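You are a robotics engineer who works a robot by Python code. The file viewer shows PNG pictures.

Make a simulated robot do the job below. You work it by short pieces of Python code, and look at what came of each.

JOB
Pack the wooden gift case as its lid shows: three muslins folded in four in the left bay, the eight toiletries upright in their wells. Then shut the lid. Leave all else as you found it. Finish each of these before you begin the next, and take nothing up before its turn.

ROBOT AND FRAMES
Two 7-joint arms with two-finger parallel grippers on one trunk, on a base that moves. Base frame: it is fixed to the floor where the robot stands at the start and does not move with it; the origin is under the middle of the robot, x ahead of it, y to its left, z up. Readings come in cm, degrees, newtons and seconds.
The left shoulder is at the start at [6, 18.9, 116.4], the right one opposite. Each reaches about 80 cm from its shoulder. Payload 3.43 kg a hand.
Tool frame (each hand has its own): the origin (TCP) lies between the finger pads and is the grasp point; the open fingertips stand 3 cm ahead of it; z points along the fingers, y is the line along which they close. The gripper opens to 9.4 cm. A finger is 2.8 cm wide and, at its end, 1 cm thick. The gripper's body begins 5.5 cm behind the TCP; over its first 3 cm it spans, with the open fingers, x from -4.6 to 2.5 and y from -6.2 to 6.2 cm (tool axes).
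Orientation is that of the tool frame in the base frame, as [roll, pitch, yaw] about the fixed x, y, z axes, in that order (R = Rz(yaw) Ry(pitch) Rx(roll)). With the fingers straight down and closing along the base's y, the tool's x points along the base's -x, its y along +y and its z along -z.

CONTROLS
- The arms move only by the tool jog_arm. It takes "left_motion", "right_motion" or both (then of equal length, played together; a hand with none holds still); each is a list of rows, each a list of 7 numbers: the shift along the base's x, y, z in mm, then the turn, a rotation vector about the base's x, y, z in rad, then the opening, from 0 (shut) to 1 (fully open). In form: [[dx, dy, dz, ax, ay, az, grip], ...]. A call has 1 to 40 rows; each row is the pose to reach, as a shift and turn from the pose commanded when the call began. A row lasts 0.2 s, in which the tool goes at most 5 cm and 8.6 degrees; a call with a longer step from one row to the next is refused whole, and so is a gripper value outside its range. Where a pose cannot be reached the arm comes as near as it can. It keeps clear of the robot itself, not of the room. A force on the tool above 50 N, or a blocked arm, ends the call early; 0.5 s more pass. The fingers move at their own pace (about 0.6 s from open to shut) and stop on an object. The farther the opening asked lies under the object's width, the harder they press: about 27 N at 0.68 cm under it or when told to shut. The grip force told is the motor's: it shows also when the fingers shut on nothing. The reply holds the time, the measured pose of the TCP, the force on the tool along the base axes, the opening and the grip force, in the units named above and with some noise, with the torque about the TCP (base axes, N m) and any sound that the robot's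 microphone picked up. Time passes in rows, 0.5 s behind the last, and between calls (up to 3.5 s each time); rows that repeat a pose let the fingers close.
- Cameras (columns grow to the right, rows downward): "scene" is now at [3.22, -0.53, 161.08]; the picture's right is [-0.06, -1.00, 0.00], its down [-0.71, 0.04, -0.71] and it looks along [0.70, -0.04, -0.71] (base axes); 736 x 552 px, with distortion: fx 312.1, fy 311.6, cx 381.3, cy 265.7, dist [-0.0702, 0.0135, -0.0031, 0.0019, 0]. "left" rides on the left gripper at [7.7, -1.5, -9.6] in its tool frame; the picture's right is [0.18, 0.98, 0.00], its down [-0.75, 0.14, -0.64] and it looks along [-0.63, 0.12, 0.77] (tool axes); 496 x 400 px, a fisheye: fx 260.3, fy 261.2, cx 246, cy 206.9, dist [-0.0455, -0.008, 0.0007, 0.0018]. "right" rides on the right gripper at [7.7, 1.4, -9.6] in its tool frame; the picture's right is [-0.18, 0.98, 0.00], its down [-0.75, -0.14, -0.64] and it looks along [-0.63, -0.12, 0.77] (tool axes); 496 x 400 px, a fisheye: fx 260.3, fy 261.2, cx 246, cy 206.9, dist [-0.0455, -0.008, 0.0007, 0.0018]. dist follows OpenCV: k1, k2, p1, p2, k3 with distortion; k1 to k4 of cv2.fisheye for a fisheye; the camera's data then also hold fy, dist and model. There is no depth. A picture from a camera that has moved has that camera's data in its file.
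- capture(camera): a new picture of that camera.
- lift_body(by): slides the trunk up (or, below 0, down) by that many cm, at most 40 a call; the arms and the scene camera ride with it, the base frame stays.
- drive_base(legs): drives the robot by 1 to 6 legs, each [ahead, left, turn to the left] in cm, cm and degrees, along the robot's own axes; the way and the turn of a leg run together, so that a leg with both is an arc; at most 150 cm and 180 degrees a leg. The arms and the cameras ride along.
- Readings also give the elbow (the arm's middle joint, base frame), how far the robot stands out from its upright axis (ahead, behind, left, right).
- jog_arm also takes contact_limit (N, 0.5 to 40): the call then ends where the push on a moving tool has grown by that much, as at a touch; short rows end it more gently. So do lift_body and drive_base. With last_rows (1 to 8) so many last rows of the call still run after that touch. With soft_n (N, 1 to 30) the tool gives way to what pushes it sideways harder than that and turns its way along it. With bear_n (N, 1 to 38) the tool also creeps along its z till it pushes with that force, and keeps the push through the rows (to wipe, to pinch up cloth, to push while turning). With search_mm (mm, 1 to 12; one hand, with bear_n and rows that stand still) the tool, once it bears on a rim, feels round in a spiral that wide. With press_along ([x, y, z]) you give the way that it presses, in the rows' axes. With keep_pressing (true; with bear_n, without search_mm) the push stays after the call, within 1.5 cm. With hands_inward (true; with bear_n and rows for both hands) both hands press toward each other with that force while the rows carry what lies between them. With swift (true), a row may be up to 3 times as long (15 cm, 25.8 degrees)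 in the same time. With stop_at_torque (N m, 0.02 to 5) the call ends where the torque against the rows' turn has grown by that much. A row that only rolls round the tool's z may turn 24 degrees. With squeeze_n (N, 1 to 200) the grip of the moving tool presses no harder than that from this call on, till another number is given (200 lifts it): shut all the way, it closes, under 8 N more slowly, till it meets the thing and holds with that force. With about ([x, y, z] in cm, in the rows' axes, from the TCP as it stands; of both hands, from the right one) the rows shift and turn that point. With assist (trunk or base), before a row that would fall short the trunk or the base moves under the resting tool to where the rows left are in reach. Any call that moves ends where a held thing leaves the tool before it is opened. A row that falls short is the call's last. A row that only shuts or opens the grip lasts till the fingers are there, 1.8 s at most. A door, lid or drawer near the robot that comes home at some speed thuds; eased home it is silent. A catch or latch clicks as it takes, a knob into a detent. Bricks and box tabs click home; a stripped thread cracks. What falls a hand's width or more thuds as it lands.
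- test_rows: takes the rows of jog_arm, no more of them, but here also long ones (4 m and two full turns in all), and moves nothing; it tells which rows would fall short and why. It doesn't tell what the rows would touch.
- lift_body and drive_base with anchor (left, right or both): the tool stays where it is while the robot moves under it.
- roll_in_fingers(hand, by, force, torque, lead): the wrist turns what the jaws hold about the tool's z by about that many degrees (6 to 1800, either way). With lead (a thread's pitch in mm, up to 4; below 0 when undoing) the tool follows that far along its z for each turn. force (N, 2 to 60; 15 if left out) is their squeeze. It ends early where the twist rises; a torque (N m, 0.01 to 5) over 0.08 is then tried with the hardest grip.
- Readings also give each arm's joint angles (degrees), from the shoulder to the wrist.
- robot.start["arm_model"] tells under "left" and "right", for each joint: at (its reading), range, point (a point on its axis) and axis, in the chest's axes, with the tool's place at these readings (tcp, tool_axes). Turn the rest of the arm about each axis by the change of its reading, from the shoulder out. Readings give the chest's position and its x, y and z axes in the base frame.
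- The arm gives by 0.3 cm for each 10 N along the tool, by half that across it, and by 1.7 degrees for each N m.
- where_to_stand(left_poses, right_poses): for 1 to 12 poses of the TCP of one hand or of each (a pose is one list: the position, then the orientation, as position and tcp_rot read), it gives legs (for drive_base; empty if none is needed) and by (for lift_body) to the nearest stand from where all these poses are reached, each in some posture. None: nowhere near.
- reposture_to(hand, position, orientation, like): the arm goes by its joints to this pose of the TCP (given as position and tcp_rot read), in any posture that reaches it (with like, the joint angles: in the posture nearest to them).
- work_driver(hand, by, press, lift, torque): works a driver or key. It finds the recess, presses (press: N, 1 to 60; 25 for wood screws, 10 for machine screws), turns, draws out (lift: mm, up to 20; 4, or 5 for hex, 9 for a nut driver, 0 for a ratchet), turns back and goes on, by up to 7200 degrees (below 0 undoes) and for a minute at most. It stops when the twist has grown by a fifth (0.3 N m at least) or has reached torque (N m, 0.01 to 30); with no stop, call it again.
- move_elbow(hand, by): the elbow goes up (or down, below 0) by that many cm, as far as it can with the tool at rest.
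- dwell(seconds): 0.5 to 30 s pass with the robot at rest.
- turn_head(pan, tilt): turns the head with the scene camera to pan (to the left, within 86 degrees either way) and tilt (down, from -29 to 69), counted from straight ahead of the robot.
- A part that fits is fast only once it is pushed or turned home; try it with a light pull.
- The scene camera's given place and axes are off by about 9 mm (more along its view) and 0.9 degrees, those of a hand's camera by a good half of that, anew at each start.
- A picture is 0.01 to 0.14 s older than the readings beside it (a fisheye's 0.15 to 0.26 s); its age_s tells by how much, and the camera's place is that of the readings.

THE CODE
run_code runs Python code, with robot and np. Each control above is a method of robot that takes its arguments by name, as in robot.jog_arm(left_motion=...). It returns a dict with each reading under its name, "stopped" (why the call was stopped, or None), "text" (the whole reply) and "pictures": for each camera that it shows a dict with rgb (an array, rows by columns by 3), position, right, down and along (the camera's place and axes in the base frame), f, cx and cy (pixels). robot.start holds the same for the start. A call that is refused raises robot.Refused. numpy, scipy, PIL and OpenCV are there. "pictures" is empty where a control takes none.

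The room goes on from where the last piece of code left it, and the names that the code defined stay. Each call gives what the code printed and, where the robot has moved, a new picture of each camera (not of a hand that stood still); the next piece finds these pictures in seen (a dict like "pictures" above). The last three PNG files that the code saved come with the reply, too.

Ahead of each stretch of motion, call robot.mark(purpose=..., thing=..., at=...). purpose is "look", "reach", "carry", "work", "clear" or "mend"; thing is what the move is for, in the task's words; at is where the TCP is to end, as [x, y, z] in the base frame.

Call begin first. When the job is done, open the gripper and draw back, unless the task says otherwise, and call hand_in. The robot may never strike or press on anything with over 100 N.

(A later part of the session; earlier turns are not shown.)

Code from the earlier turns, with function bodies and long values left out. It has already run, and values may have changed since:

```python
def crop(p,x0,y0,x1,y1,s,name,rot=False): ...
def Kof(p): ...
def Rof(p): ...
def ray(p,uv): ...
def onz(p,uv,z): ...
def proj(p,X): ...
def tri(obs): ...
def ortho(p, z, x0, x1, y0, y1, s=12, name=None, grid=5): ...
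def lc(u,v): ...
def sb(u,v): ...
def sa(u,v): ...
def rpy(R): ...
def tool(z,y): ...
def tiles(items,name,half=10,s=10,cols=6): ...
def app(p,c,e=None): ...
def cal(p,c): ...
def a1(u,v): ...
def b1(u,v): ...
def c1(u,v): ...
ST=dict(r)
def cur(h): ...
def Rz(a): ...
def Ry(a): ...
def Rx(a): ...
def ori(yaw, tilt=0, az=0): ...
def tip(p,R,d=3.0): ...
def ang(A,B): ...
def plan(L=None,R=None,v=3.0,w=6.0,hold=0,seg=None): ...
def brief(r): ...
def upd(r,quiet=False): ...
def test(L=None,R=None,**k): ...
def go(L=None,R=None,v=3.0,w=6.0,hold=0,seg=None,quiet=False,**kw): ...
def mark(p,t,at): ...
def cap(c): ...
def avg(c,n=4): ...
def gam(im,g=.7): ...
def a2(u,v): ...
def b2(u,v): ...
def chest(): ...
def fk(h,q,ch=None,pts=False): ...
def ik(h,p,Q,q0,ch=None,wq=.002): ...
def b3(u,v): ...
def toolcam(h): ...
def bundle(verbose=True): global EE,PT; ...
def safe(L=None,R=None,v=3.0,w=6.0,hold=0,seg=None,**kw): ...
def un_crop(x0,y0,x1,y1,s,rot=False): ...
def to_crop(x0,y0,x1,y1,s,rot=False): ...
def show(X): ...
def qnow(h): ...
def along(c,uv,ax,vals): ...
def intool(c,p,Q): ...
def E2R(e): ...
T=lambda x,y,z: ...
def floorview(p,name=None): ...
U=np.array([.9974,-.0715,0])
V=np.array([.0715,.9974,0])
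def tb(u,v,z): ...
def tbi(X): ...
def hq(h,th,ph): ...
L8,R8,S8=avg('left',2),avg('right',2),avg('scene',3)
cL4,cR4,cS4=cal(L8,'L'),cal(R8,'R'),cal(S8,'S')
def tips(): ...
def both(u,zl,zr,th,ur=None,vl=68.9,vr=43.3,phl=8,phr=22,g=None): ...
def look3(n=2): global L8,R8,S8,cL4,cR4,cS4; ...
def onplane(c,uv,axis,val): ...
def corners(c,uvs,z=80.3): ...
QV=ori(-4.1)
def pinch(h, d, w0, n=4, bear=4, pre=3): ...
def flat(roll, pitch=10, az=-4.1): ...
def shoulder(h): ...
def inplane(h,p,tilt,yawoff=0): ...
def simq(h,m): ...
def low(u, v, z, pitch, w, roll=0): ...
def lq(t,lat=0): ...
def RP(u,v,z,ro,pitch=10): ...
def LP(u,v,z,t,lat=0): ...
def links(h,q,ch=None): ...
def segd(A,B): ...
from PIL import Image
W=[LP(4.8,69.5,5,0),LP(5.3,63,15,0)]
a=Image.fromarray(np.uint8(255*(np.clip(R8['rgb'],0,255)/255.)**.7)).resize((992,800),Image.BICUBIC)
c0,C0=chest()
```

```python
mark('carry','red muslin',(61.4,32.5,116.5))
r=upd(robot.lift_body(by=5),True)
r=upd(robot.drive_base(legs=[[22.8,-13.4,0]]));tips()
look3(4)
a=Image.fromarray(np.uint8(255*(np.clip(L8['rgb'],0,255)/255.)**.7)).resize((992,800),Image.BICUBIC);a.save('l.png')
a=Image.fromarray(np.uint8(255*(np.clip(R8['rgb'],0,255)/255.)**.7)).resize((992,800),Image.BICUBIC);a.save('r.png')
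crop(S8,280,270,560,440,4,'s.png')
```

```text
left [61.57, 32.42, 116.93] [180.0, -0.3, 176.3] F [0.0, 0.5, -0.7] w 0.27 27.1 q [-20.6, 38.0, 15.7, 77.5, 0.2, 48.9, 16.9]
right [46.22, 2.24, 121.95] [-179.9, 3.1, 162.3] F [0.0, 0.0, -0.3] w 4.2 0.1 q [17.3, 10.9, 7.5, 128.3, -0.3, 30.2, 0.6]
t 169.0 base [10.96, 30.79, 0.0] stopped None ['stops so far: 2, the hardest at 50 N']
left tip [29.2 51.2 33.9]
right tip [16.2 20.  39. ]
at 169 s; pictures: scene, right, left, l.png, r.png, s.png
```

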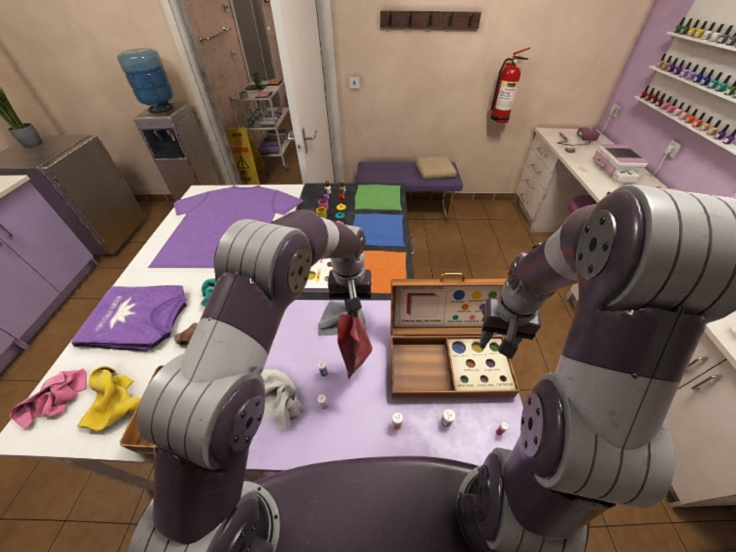

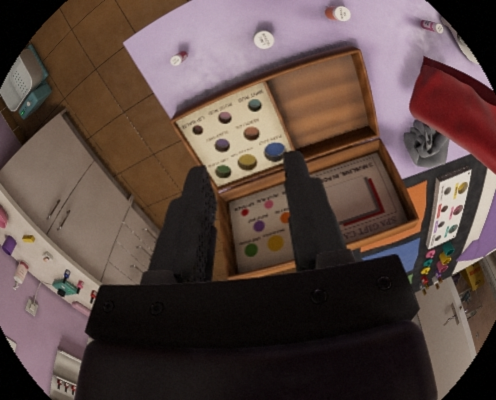

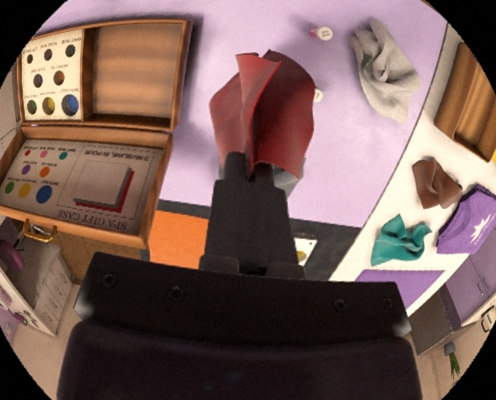

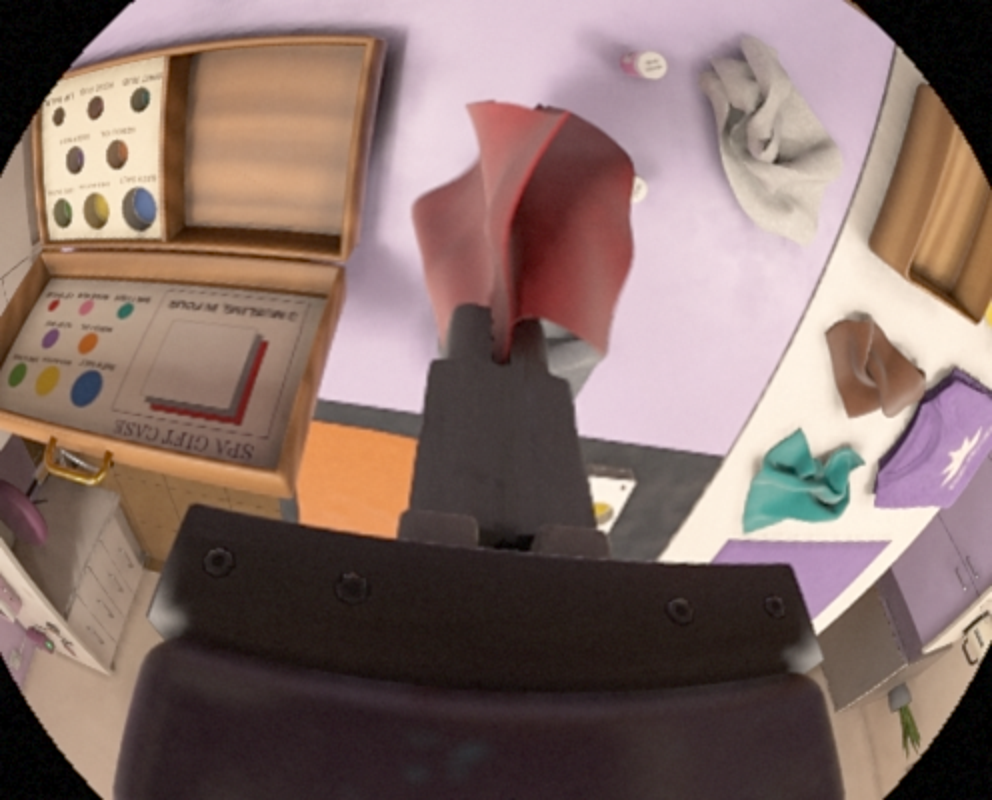

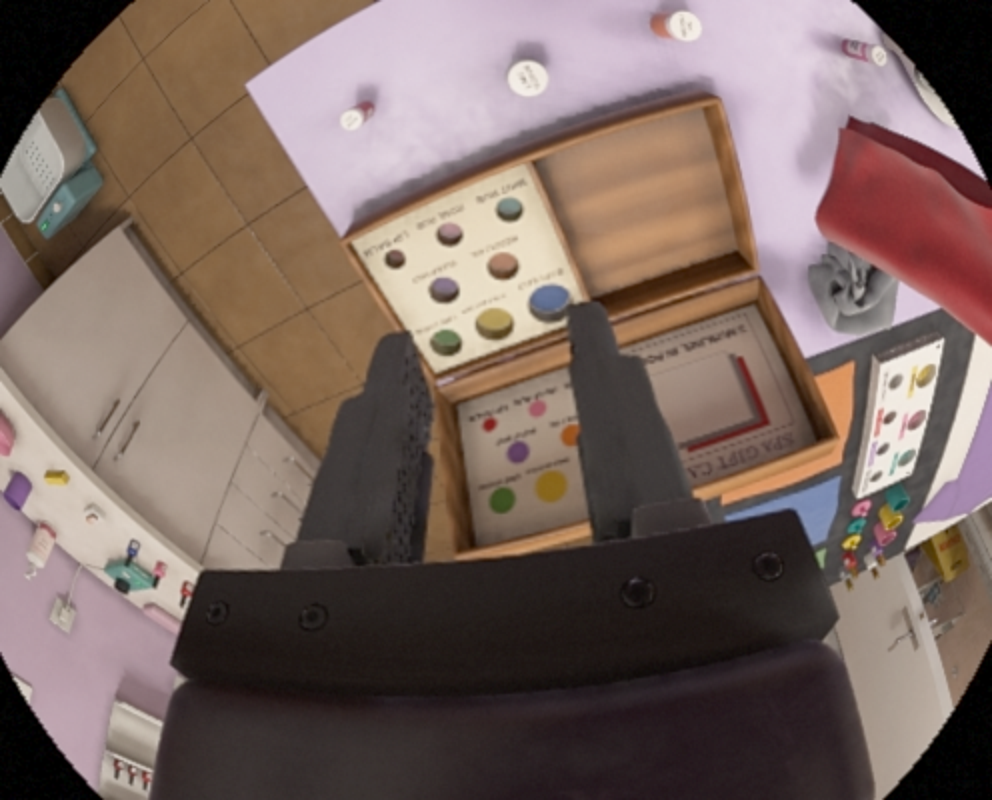

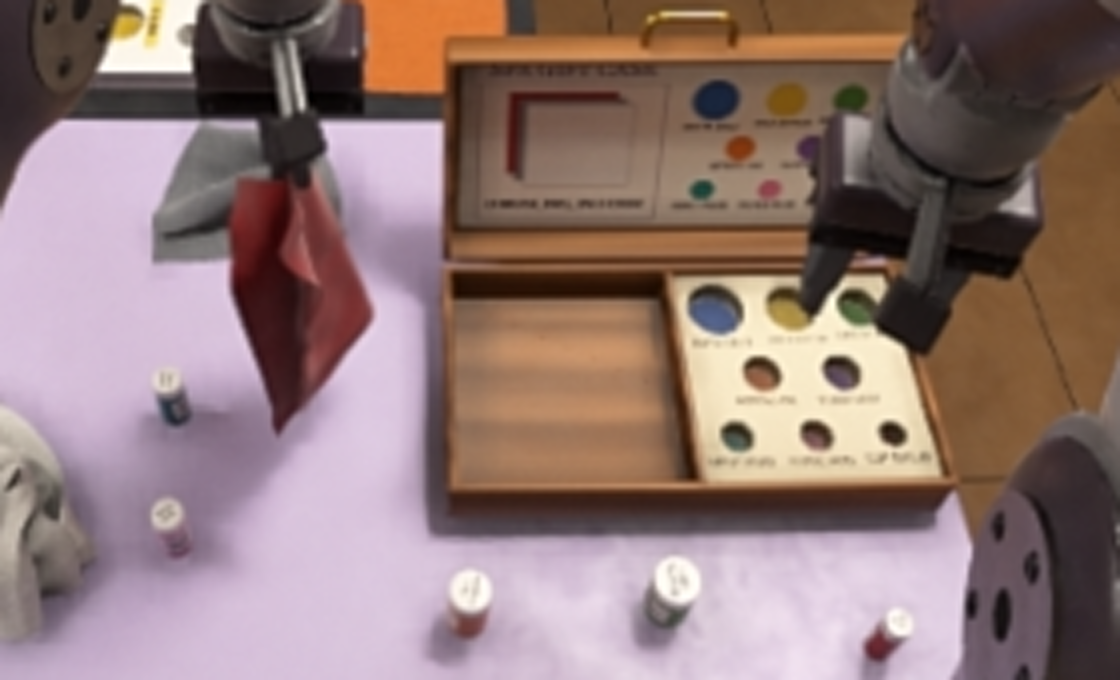

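```python
look3(8)
KEEP={'A':(cL4,cR4,cS4)}
ortho(cL4,85.4,47,76,-20,27,s=24,name='o1.png');ortho(cR4,85.4,47,76,-20,27,s=24,name='o2.png');ortho(cS4,85.4,47,76,-20,27,s=24,name='o3.png')
print(tri([(cL4,np.array([185,228])/2),(cS4,np.array([280+659/4,270+297/4]))]))
print(tri([(cL4,np.array([336,236])/2),(cS4,np.array([280+456/4,270+296/4])),(cR4,np.array([738,251])/2)]))
```

```text
(array([69.9 ,  1.82, 80.45]), [array([ 1. , -1.7]), array([ 0.4, -1.1])])
(array([69.48, 20.03, 83.52]), [array([ 2.1, -3. ]), array([ 0.5, -0.8]), array([-0.1,  1.5])])
at 171 s; pictures: o1.png, o2.png, o3.png
```

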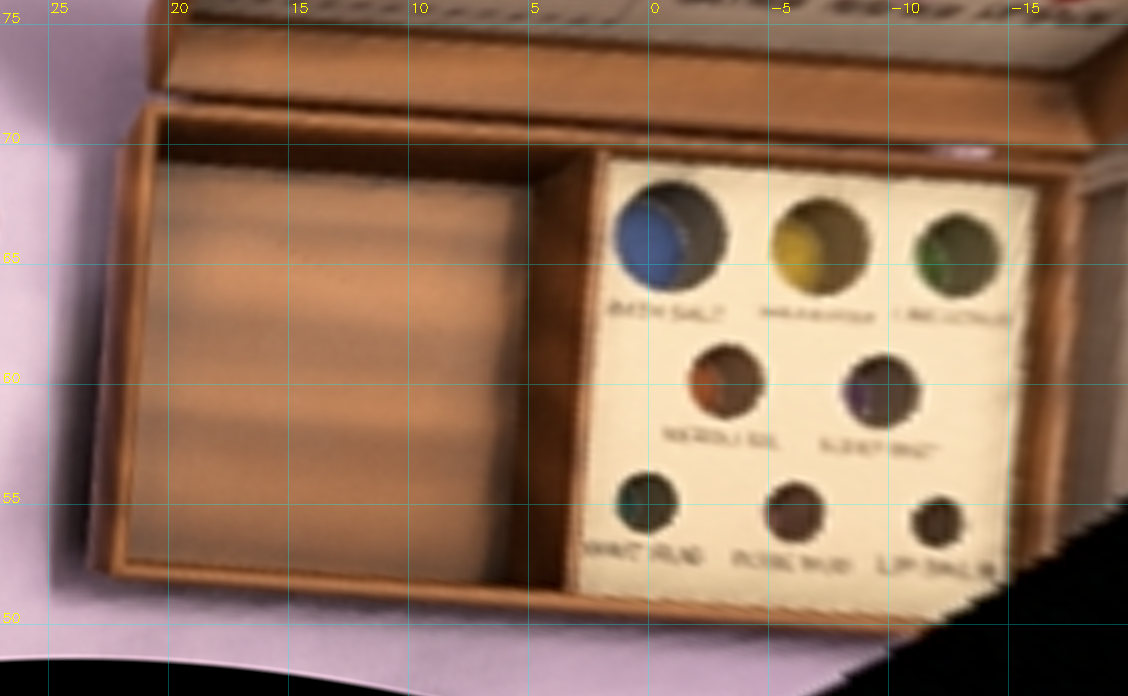

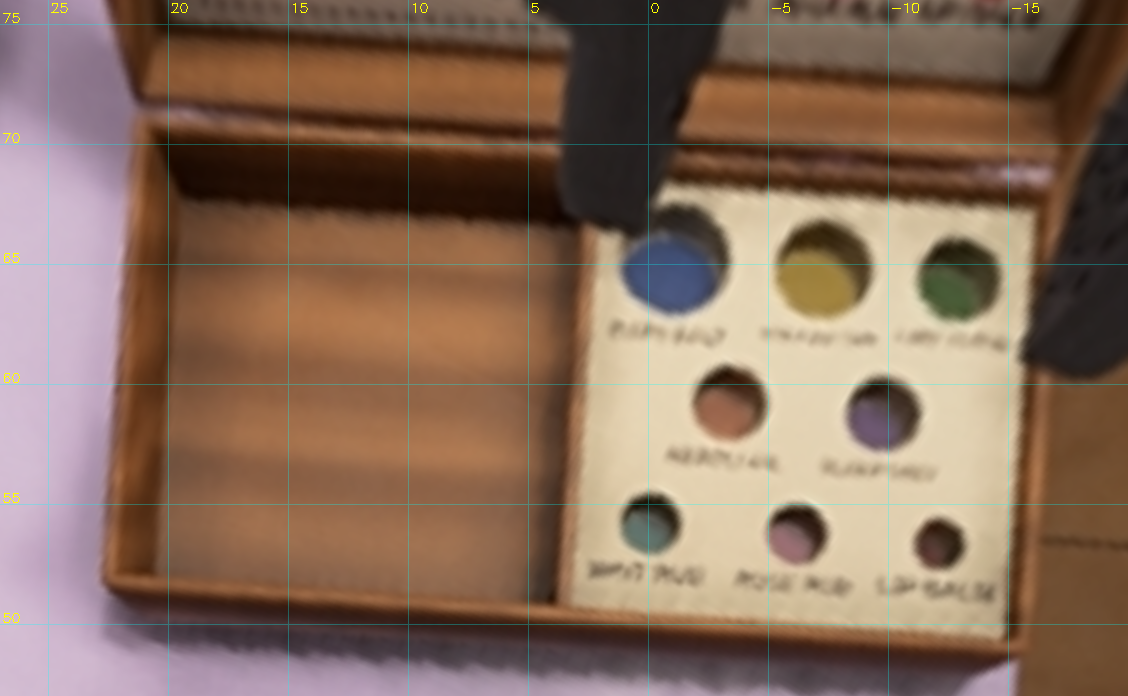

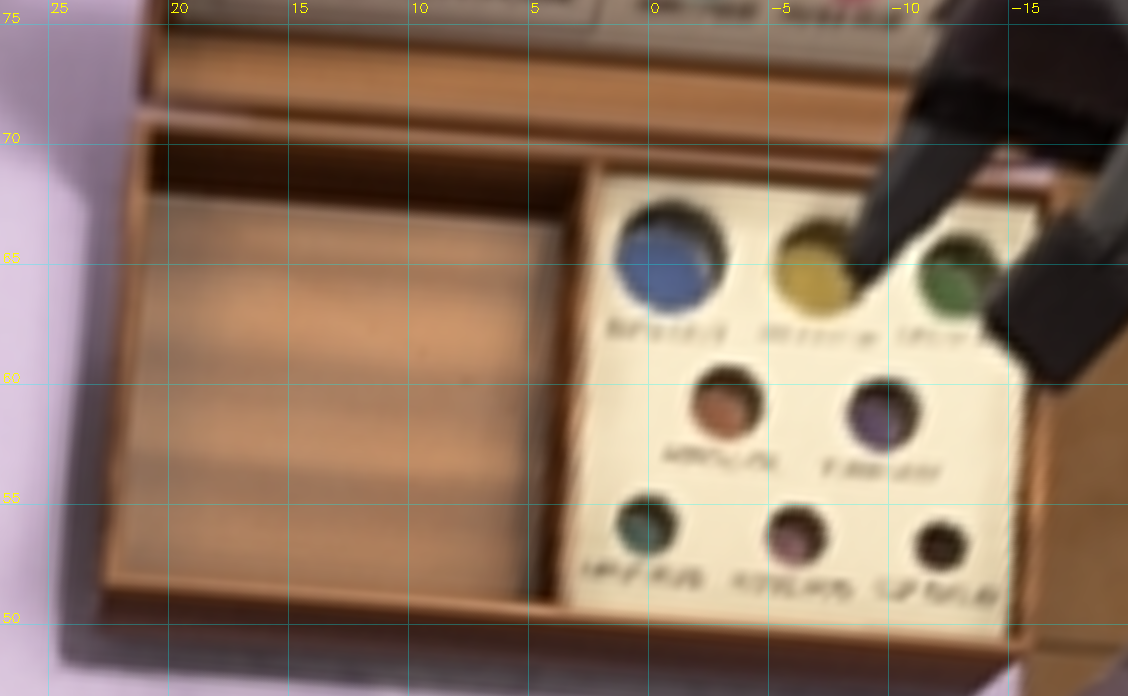

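```python
BC=np.array([61.2,12.05,80.0])
def bay(a,s,z): return BC+a*U+(9.15-s)*V+[0,0,z]
def bayi(X): d=np.array(X)-BC;return np.array([d@U,9.15-d@V,d[2]]).round(1)
mark('carry','red muslin',bay(0,1.5,27.6))
r=upd(robot.lift_body(by=-9.3),True)
d=bay(0,1.5,0)-cur('left')[0];print(d)
r=upd(robot.drive_base(legs=[[round(d[0],1),round(d[1],1),0]]));print(bayi(cur('left')[0]-[0,0,3]))
def views(box=(300,290,520,440),g=.7,n=4):
    look3(n)
    Image.fromarray(np.uint8(255*(np.clip(L8['rgb'],0,255)/255.)**g)).resize((992,800),Image.BICUBIC).save('l.png')
    Image.fromarray(np.uint8(255*(np.clip(R8['rgb'],0,255)/255.)**g)).resize((992,800),Image.BICUBIC).save('r.png')
    crop(S8,*box,5,'s.png')
views()
```

```text
[  0.256975 -12.81989  -27.64    ]
left [61.79, 19.64, 107.67] [180.0, -0.3, 176.3] F [0.2, -0.1, -0.4] w 0.27 27.6 q [-20.6, 38.0, 15.9, 77.2, 0.2, 49.1, 16.9]
right [46.5, -10.5, 112.65] [-179.9, 3.1, 162.2] F [-0.4, 0.7, 0.0] w 4.2 0.0 q [17.3, 11.0, 7.5, 128.1, -0.3, 30.3, 0.6]
t 174.3 base [11.15, 17.69, -0.2] stopped None ['stops so far: 2, the hardest at 50 N']
[ 0.   1.5 24.7]
at 175 s; pictures: scene, right, left, l.png, r.png, s.png
```

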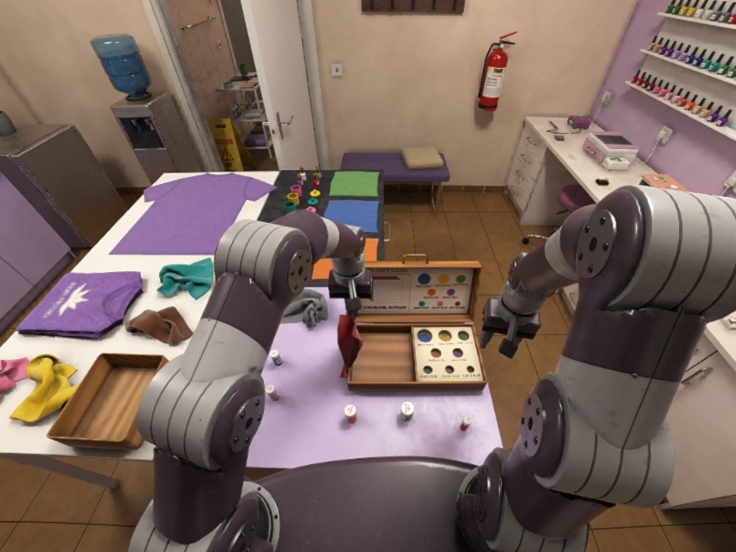

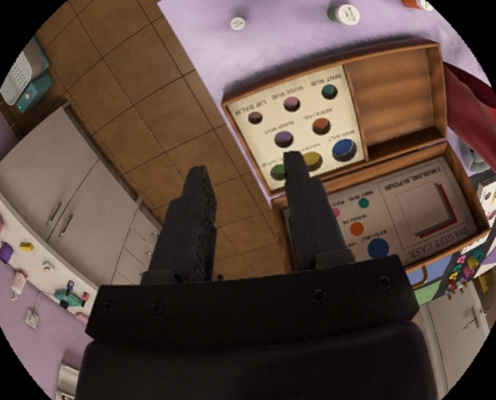

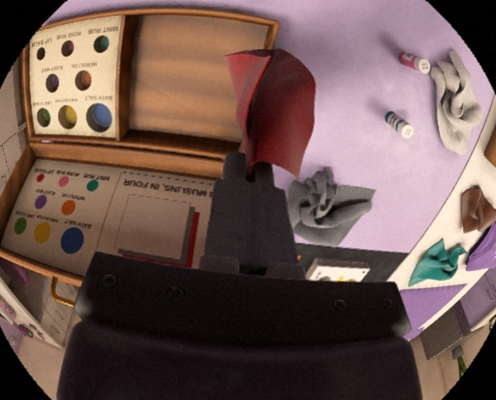

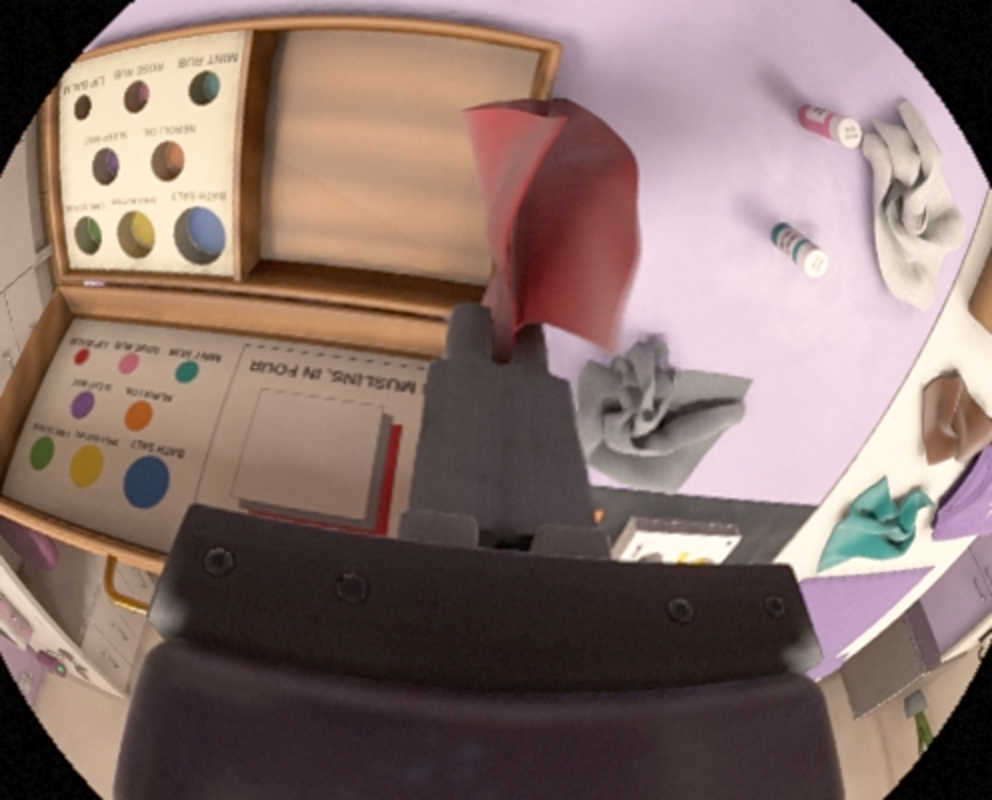

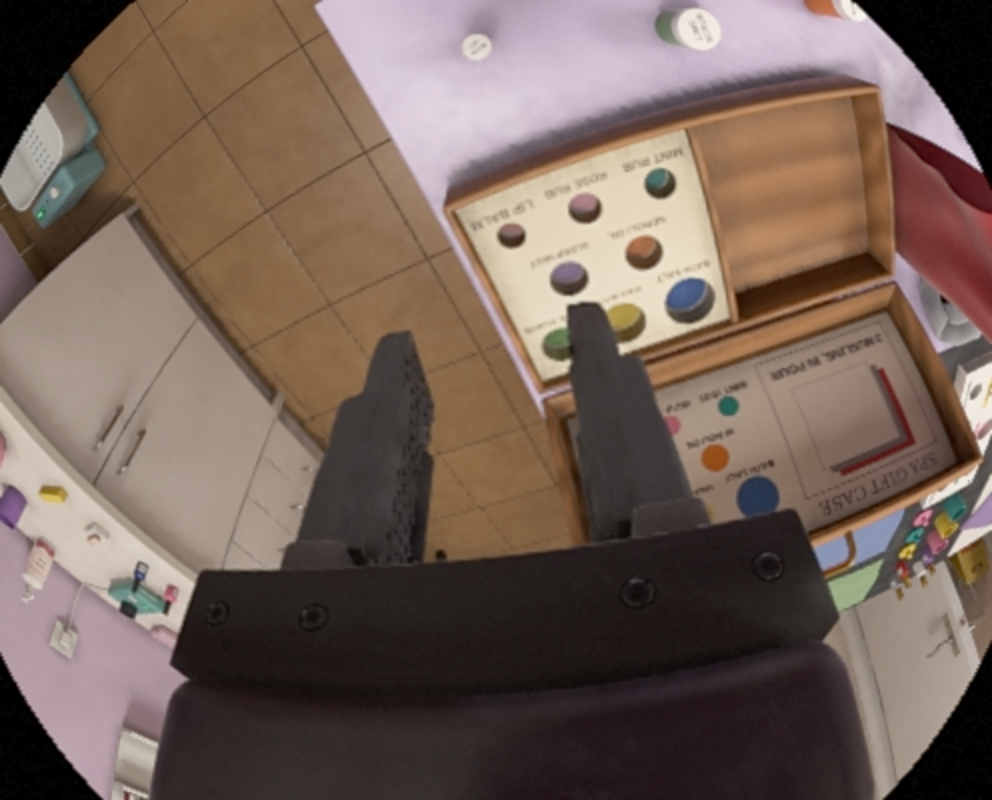

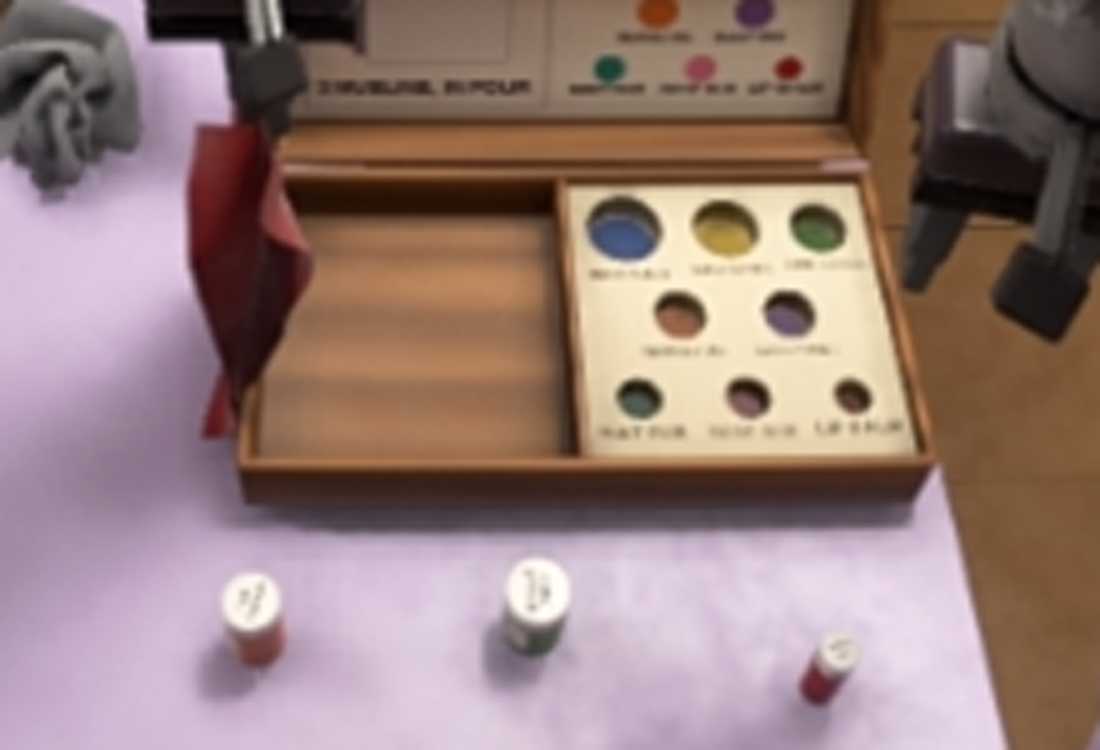

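```python
def BP(a,s,z,t=0,lat=0,g=None): Q=lq(t,lat);return (tip(bay(a,s,z),Q),Q,g)
W=[BP(0,7,24),BP(0,12,20.5),BP(0,14.5,17)]
mark('work','red muslin',W[-1][0])
r=safe(L=W,v=1.4)
KEEP['B']=(cL4,cR4,cS4)
views()
```

```text
left [60.86, 6.68, 99.96] [179.9, 0.1, 175.8] F [0.0, 0.3, -0.1] w 0.27 27.1 q [-34.5, 57.0, 12.7, 60.2, -0.1, 50.0, 30.4]
right [46.5, -10.49, 112.65] [-179.9, 3.1, 162.3] F [-0.2, 0.0, 0.0] w 4.2 0.1 q [17.3, 11.0, 7.5, 128.1, -0.3, 30.2, 0.6]
t 177.7 base [11.16, 17.7, -0.2] stopped None ["left joints allow a turn about the tool's z of: [200.0, -140.0]", 'stops so far: 2, the hardest at 50 N']
at 178 s; pictures: scene, left, l.png, r.png, s.png
```

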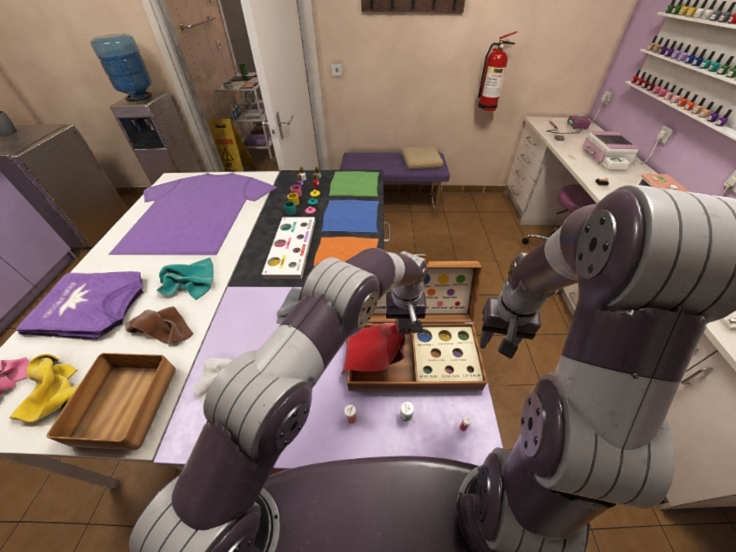

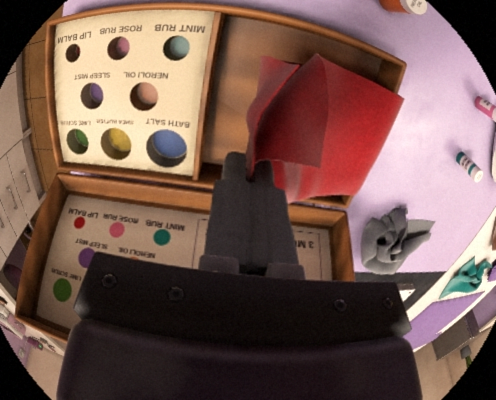

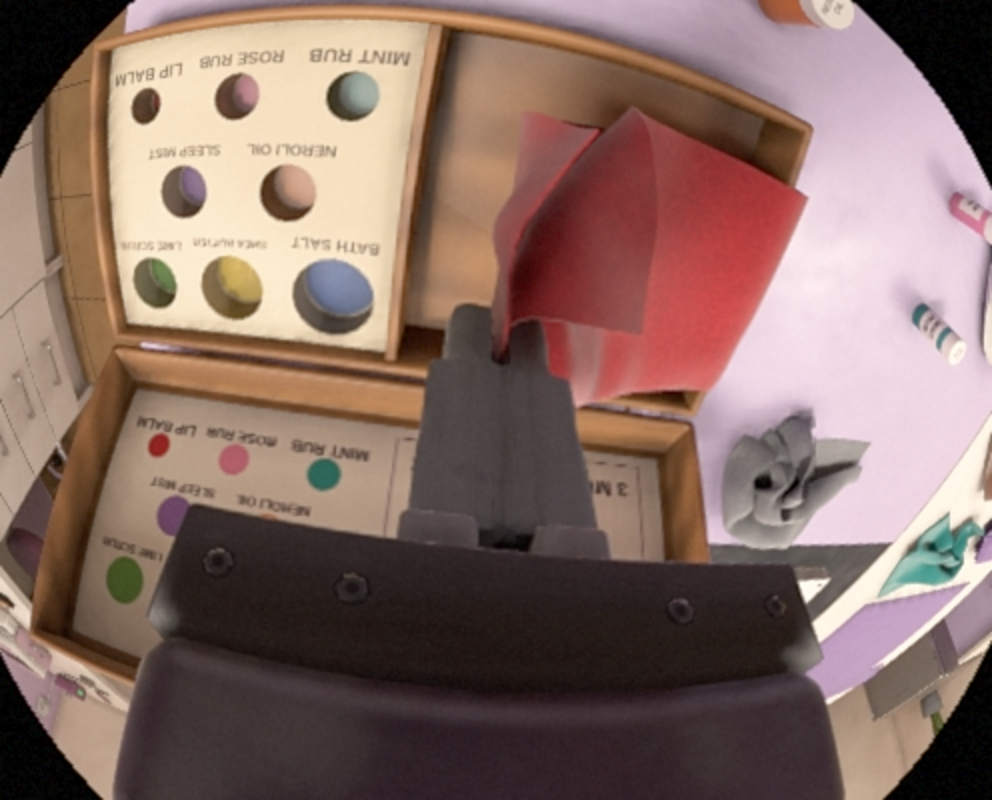

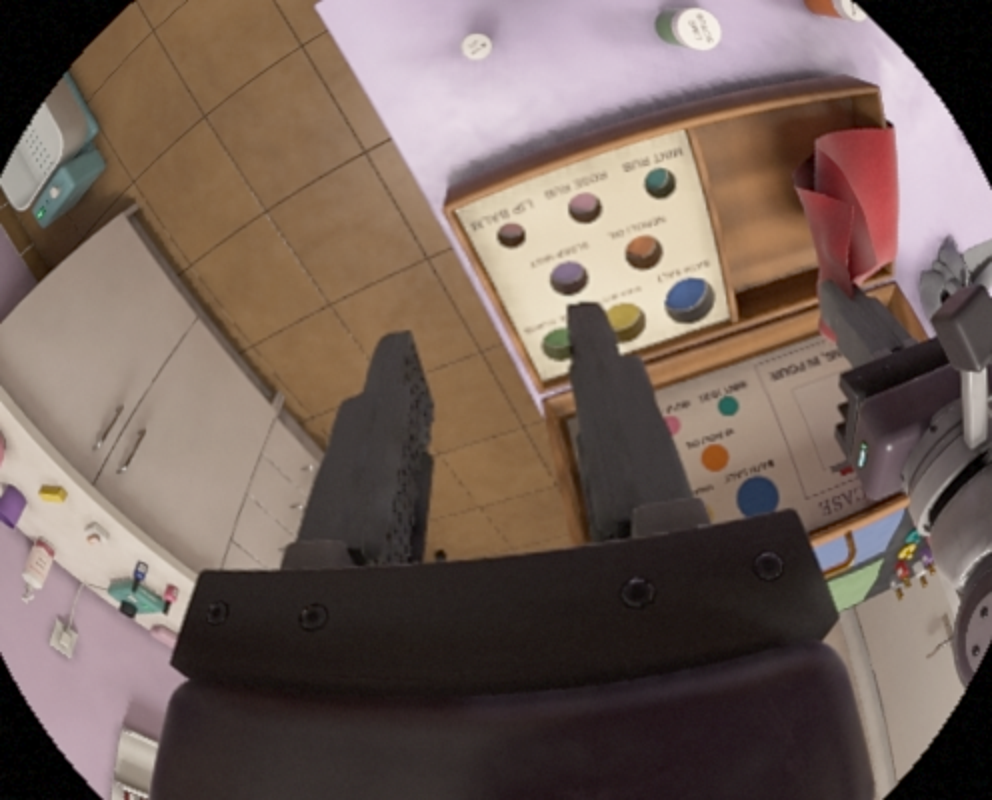

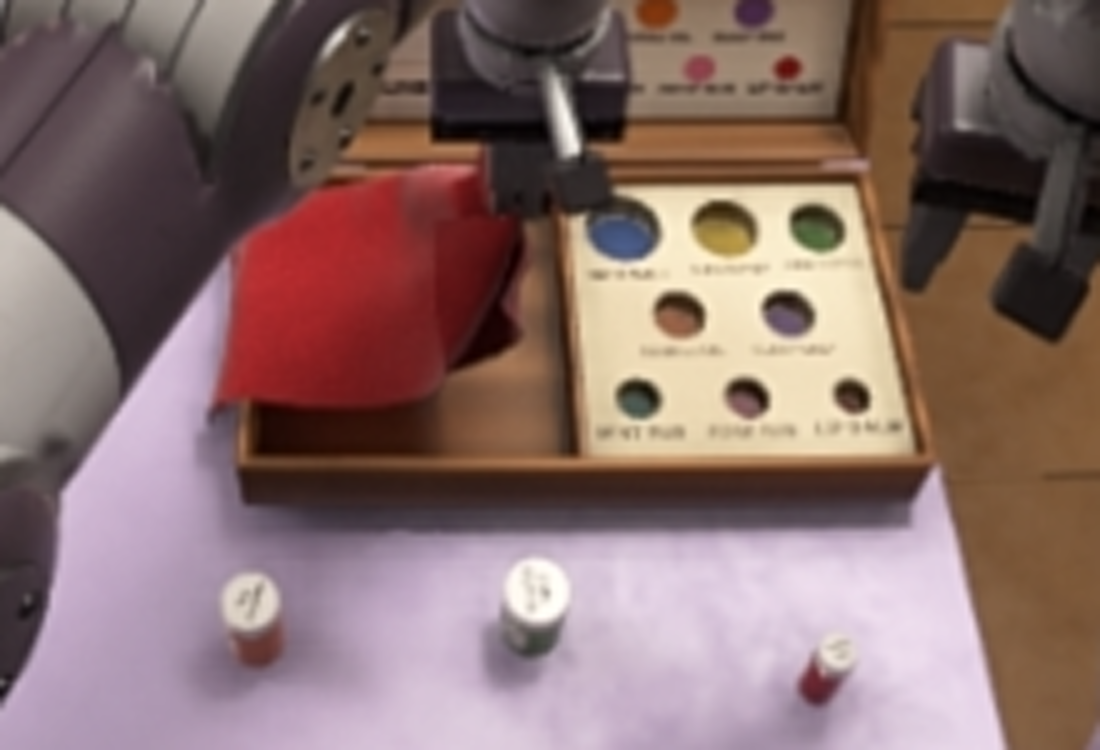

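```python
KEEP['C']=(cL4,cR4,cS4)
W=[BP(-.8,17.5,12.5),BP(-1.2,19.8,9.8)]
m=plan(L=W,v=1.0);print(robot.test_rows(**m)['text']);print(simq('left',m)[-1])
mark('work','red muslin',W[-1][0])
r=safe(L=W,v=1.0)
views()
```

```text
every row is in reach
([-40.0, 72.0, 10.0, 47.0, 0.0, 50.0, 36.0], 0.0)
left [59.2, 1.49, 92.85] [-179.7, -0.1, 175.8] F [0.0, 0.1, -0.1] w 0.27 27.6 q [-39.8, 71.5, 10.0, 48.6, 0.4, 49.6, 35.4]
right [46.51, -10.5, 112.65] [-179.9, 3.1, 162.3] F [-0.1, 0.0, 0.1] w 4.2 0.0 q [17.2, 11.0, 7.5, 128.1, -0.3, 30.2, 0.7]
t 180.1 base [11.16, 17.7, -0.2] stopped None ["left joints allow a turn about the tool's z of: [200.0, -130.0]", 'stops so far: 2, the hardest at 50 N']
at 180 s; pictures: scene, left, l.png, r.png, s.png
```

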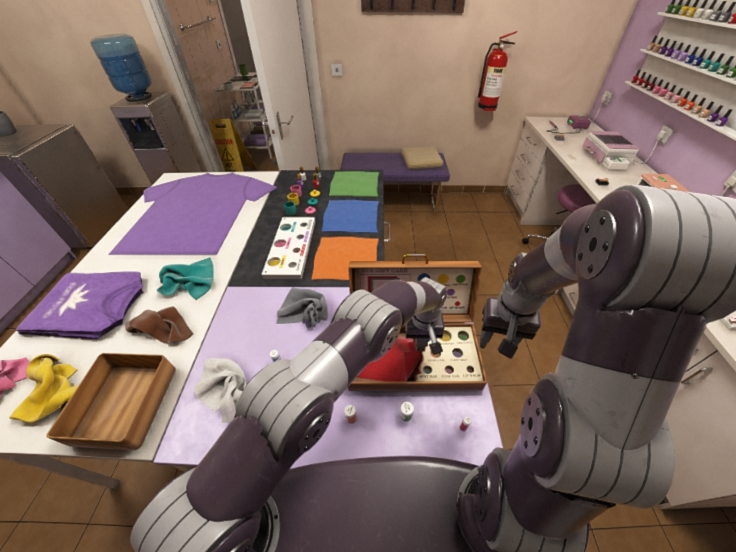

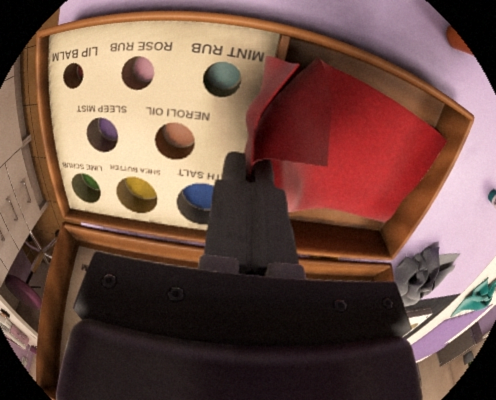

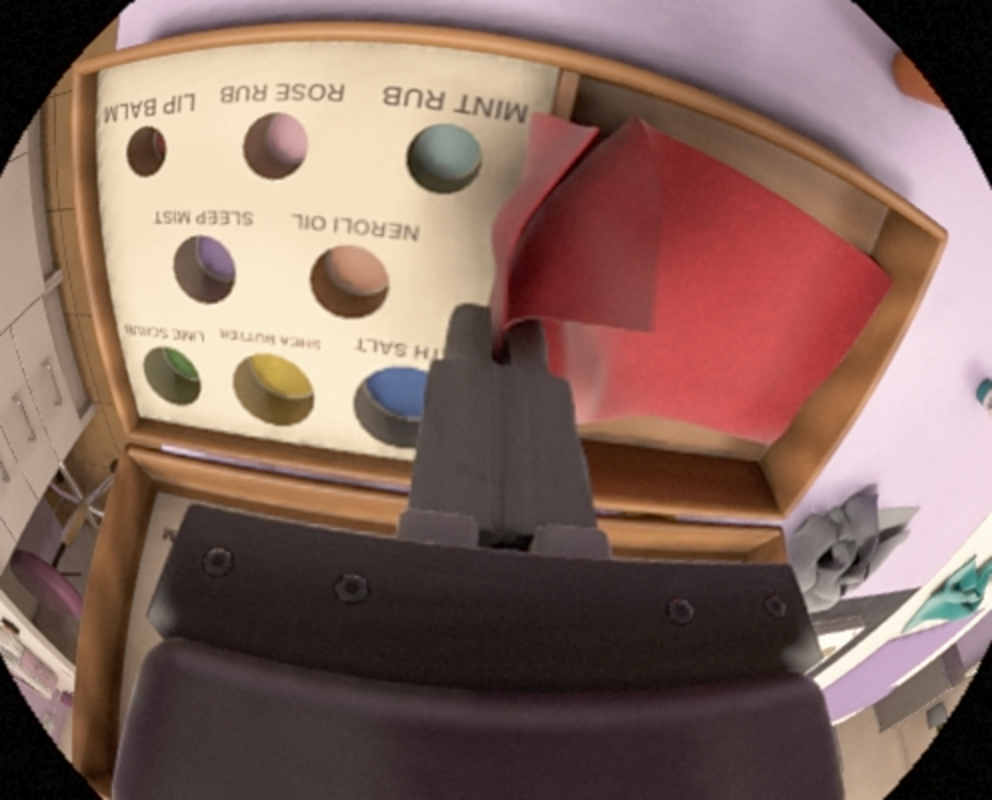

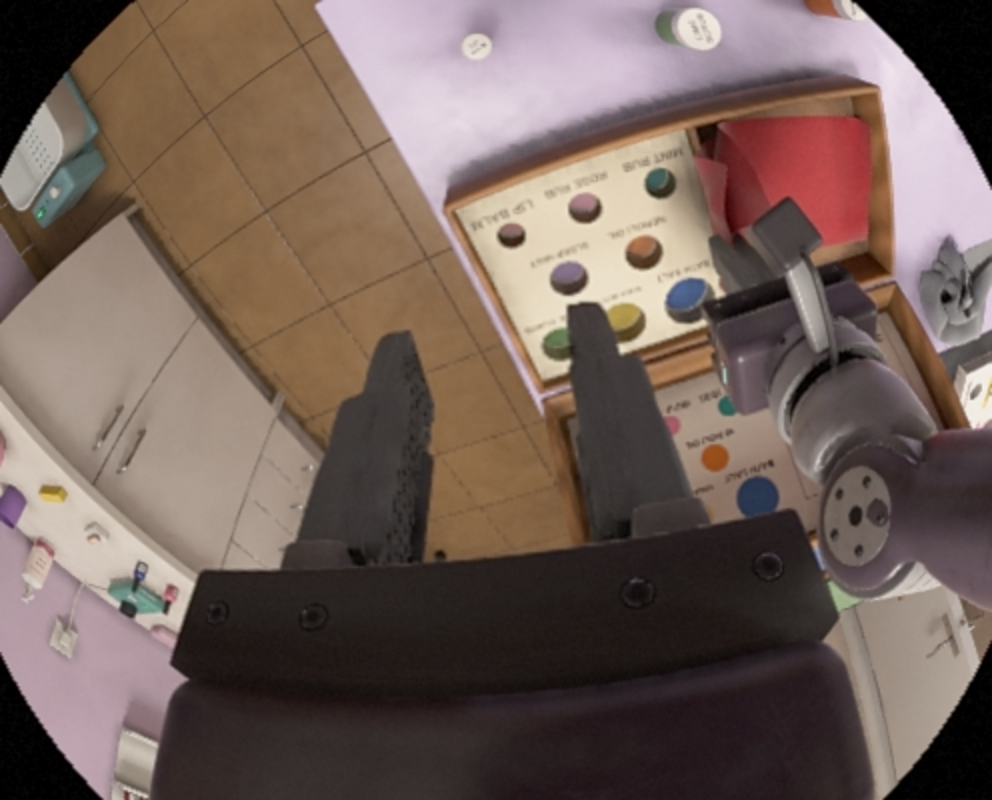

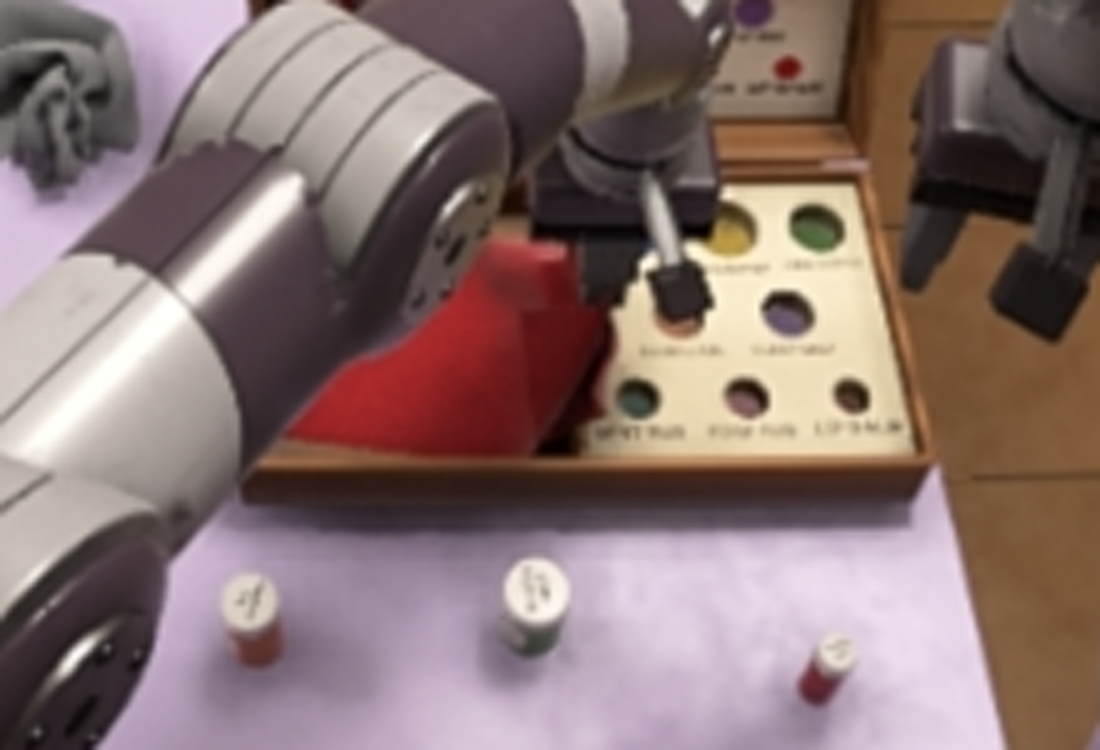

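```python
KEEP['D']=(cL4,cR4,cS4)
for n,a,b in [('near hem',(893,283),(869,122)),('far hem',(770,444),(866,238)),('crease end',(640,120),(719,123)),('outer corner',(532,115),(695,156))]:
    X,e=tri([(cL4,np.array(a)/2),(cR4,np.array(b)/2)]);print(n,bayi(X),e)
X,e=tri([(cL4,np.array([655,330])/2),(cS4,np.array([300+523/5,290+309/5]))]);print('flap tip',bayi(X),e)
X,e=tri([(cL4,np.array([640,120])/2),(cS4,np.array([300+533/5,290+448/5]))]);print('crease end',bayi(X),e)
print(bayi(cur('left')[0]-[0,0,3]))
crop(gam(R8['rgb'],.7) if False else R8,330,40,460,160,8,'r.png');crop(S8,360,325,440,390,12,'s.png')
```

```text
near hem [-5.5 -1.9  1.5] [array([-0.3, -1.1]), array([0.5, 0.5])]
far hem [ 8.6 -1.5 -0.8] [array([ 0.8, -1.5]), array([0.1, 1.1])]
crease end [-8.  14.6  0.7] [array([2.6, 0.2]), array([-1.1,  0.5])]
outer corner [-7.8 19.5  6.9] [array([ 5.8, -2.2]), array([-1.5,  1.8])]
flap tip [-2.9 15.3  9.7] [array([ 0.2, -2.2]), array([-0.1, -0.5])]
crease end [-8.2 15.8  3.4] [array([-1.5, -2.1]), array([-0.5, -0.5])]
[-1.2 19.8  9.8]
at 180 s; pictures: r.png, s.png
```

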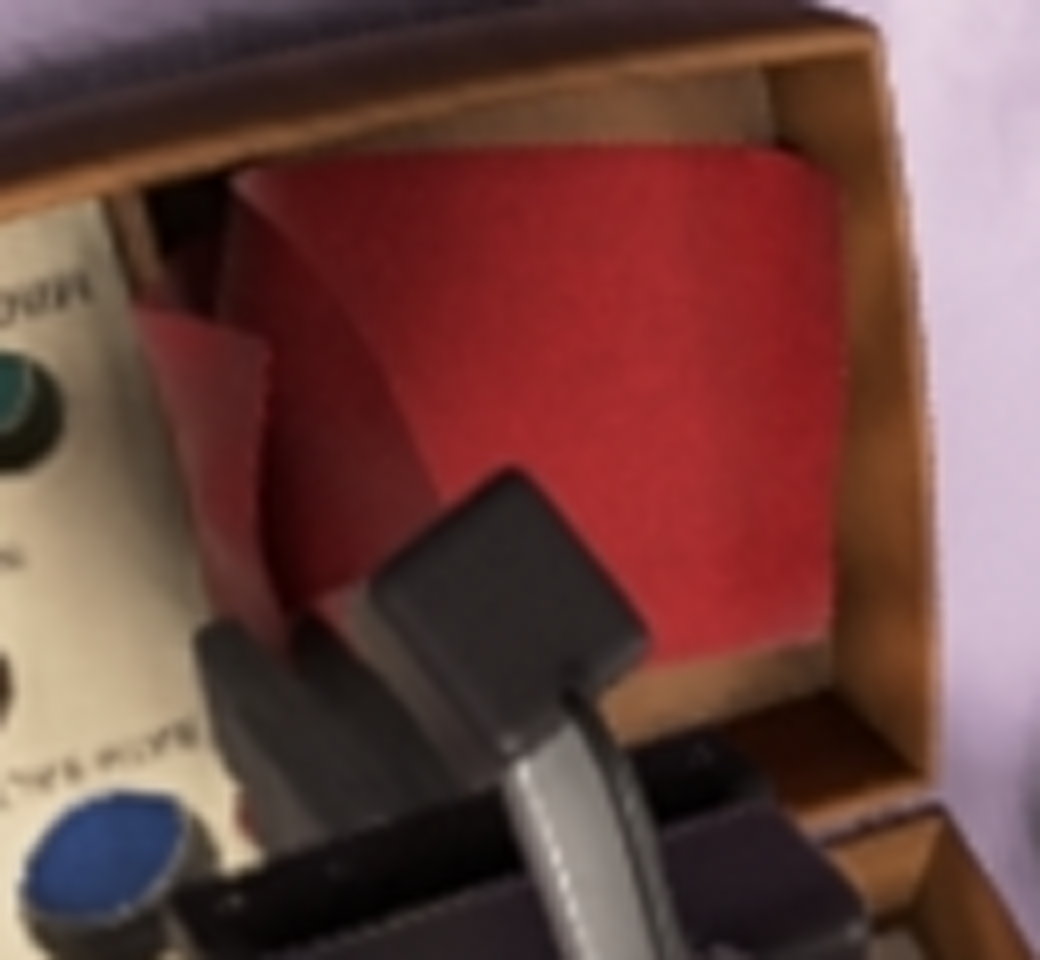

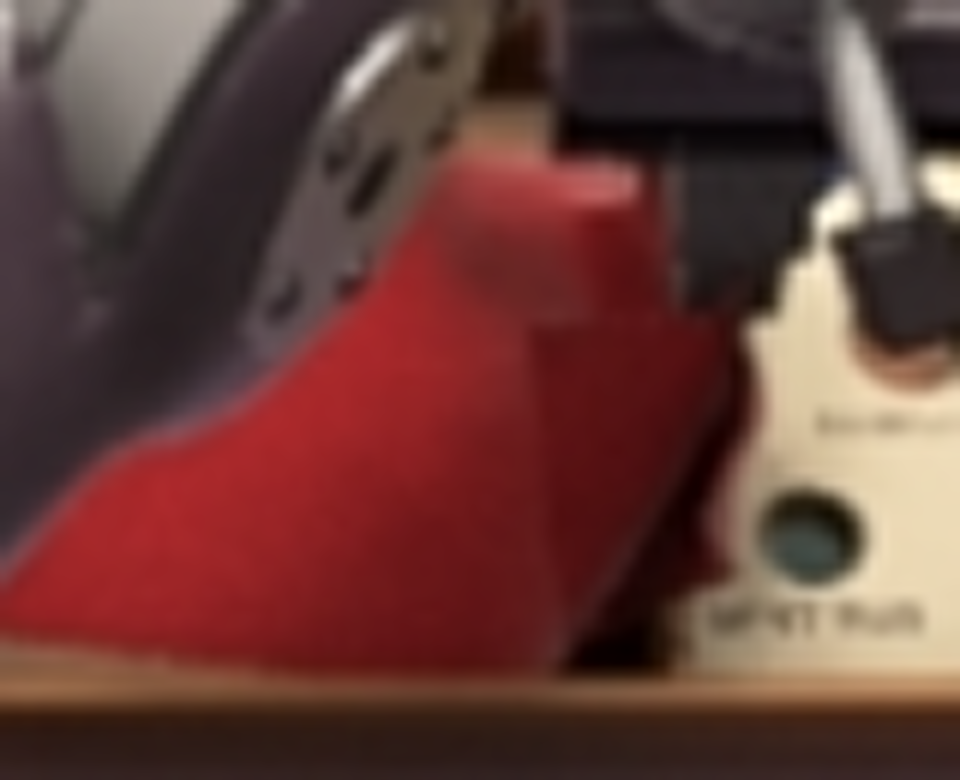

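```python
W=[BP(.3,18.8,14.3)]
m=plan(L=W,v=1.2);t=robot.test_rows(**m)['text'];print(t);print(simq('left',m)[-1])
if 'every row' not in t: W=[BP(.3,18.8,14.3,4,-4)];m=plan(L=W,v=1.2);print(robot.test_rows(**m)['text'],simq('left',m)[-1])
mark('work','red muslin',W[-1][0])
r=safe(L=W,v=1.2)
views(box=(330,300,450,400));crop(R8,330,40,480,180,7,'r.png')
```

```text
every row is in reach
([-38.0, 68.0, 9.0, 49.0, 0.0, 54.0, 34.0], 0.0)
left [60.84, 2.45, 97.28] [179.8, -0.1, 175.8] F [0.0, -0.1, -0.3] w 0.27 26.3 q [-38.1, 67.7, 8.5, 49.4, -0.1, 54.5, 34.1]
right [46.51, -10.5, 112.65] [-179.9, 3.1, 162.3] F [-0.2, 0.0, 0.2] w 4.2 0.1 q [17.3, 11.0, 7.5, 128.1, -0.3, 30.2, 0.6]
t 181.6 base [11.16, 17.7, -0.2] stopped None ["left joints allow a turn about the tool's z of: [200.0, -130.0]", 'stops so far: 2, the hardest at 50 N']
at 182 s; pictures: scene, left, l.png, s.png, r.png
```

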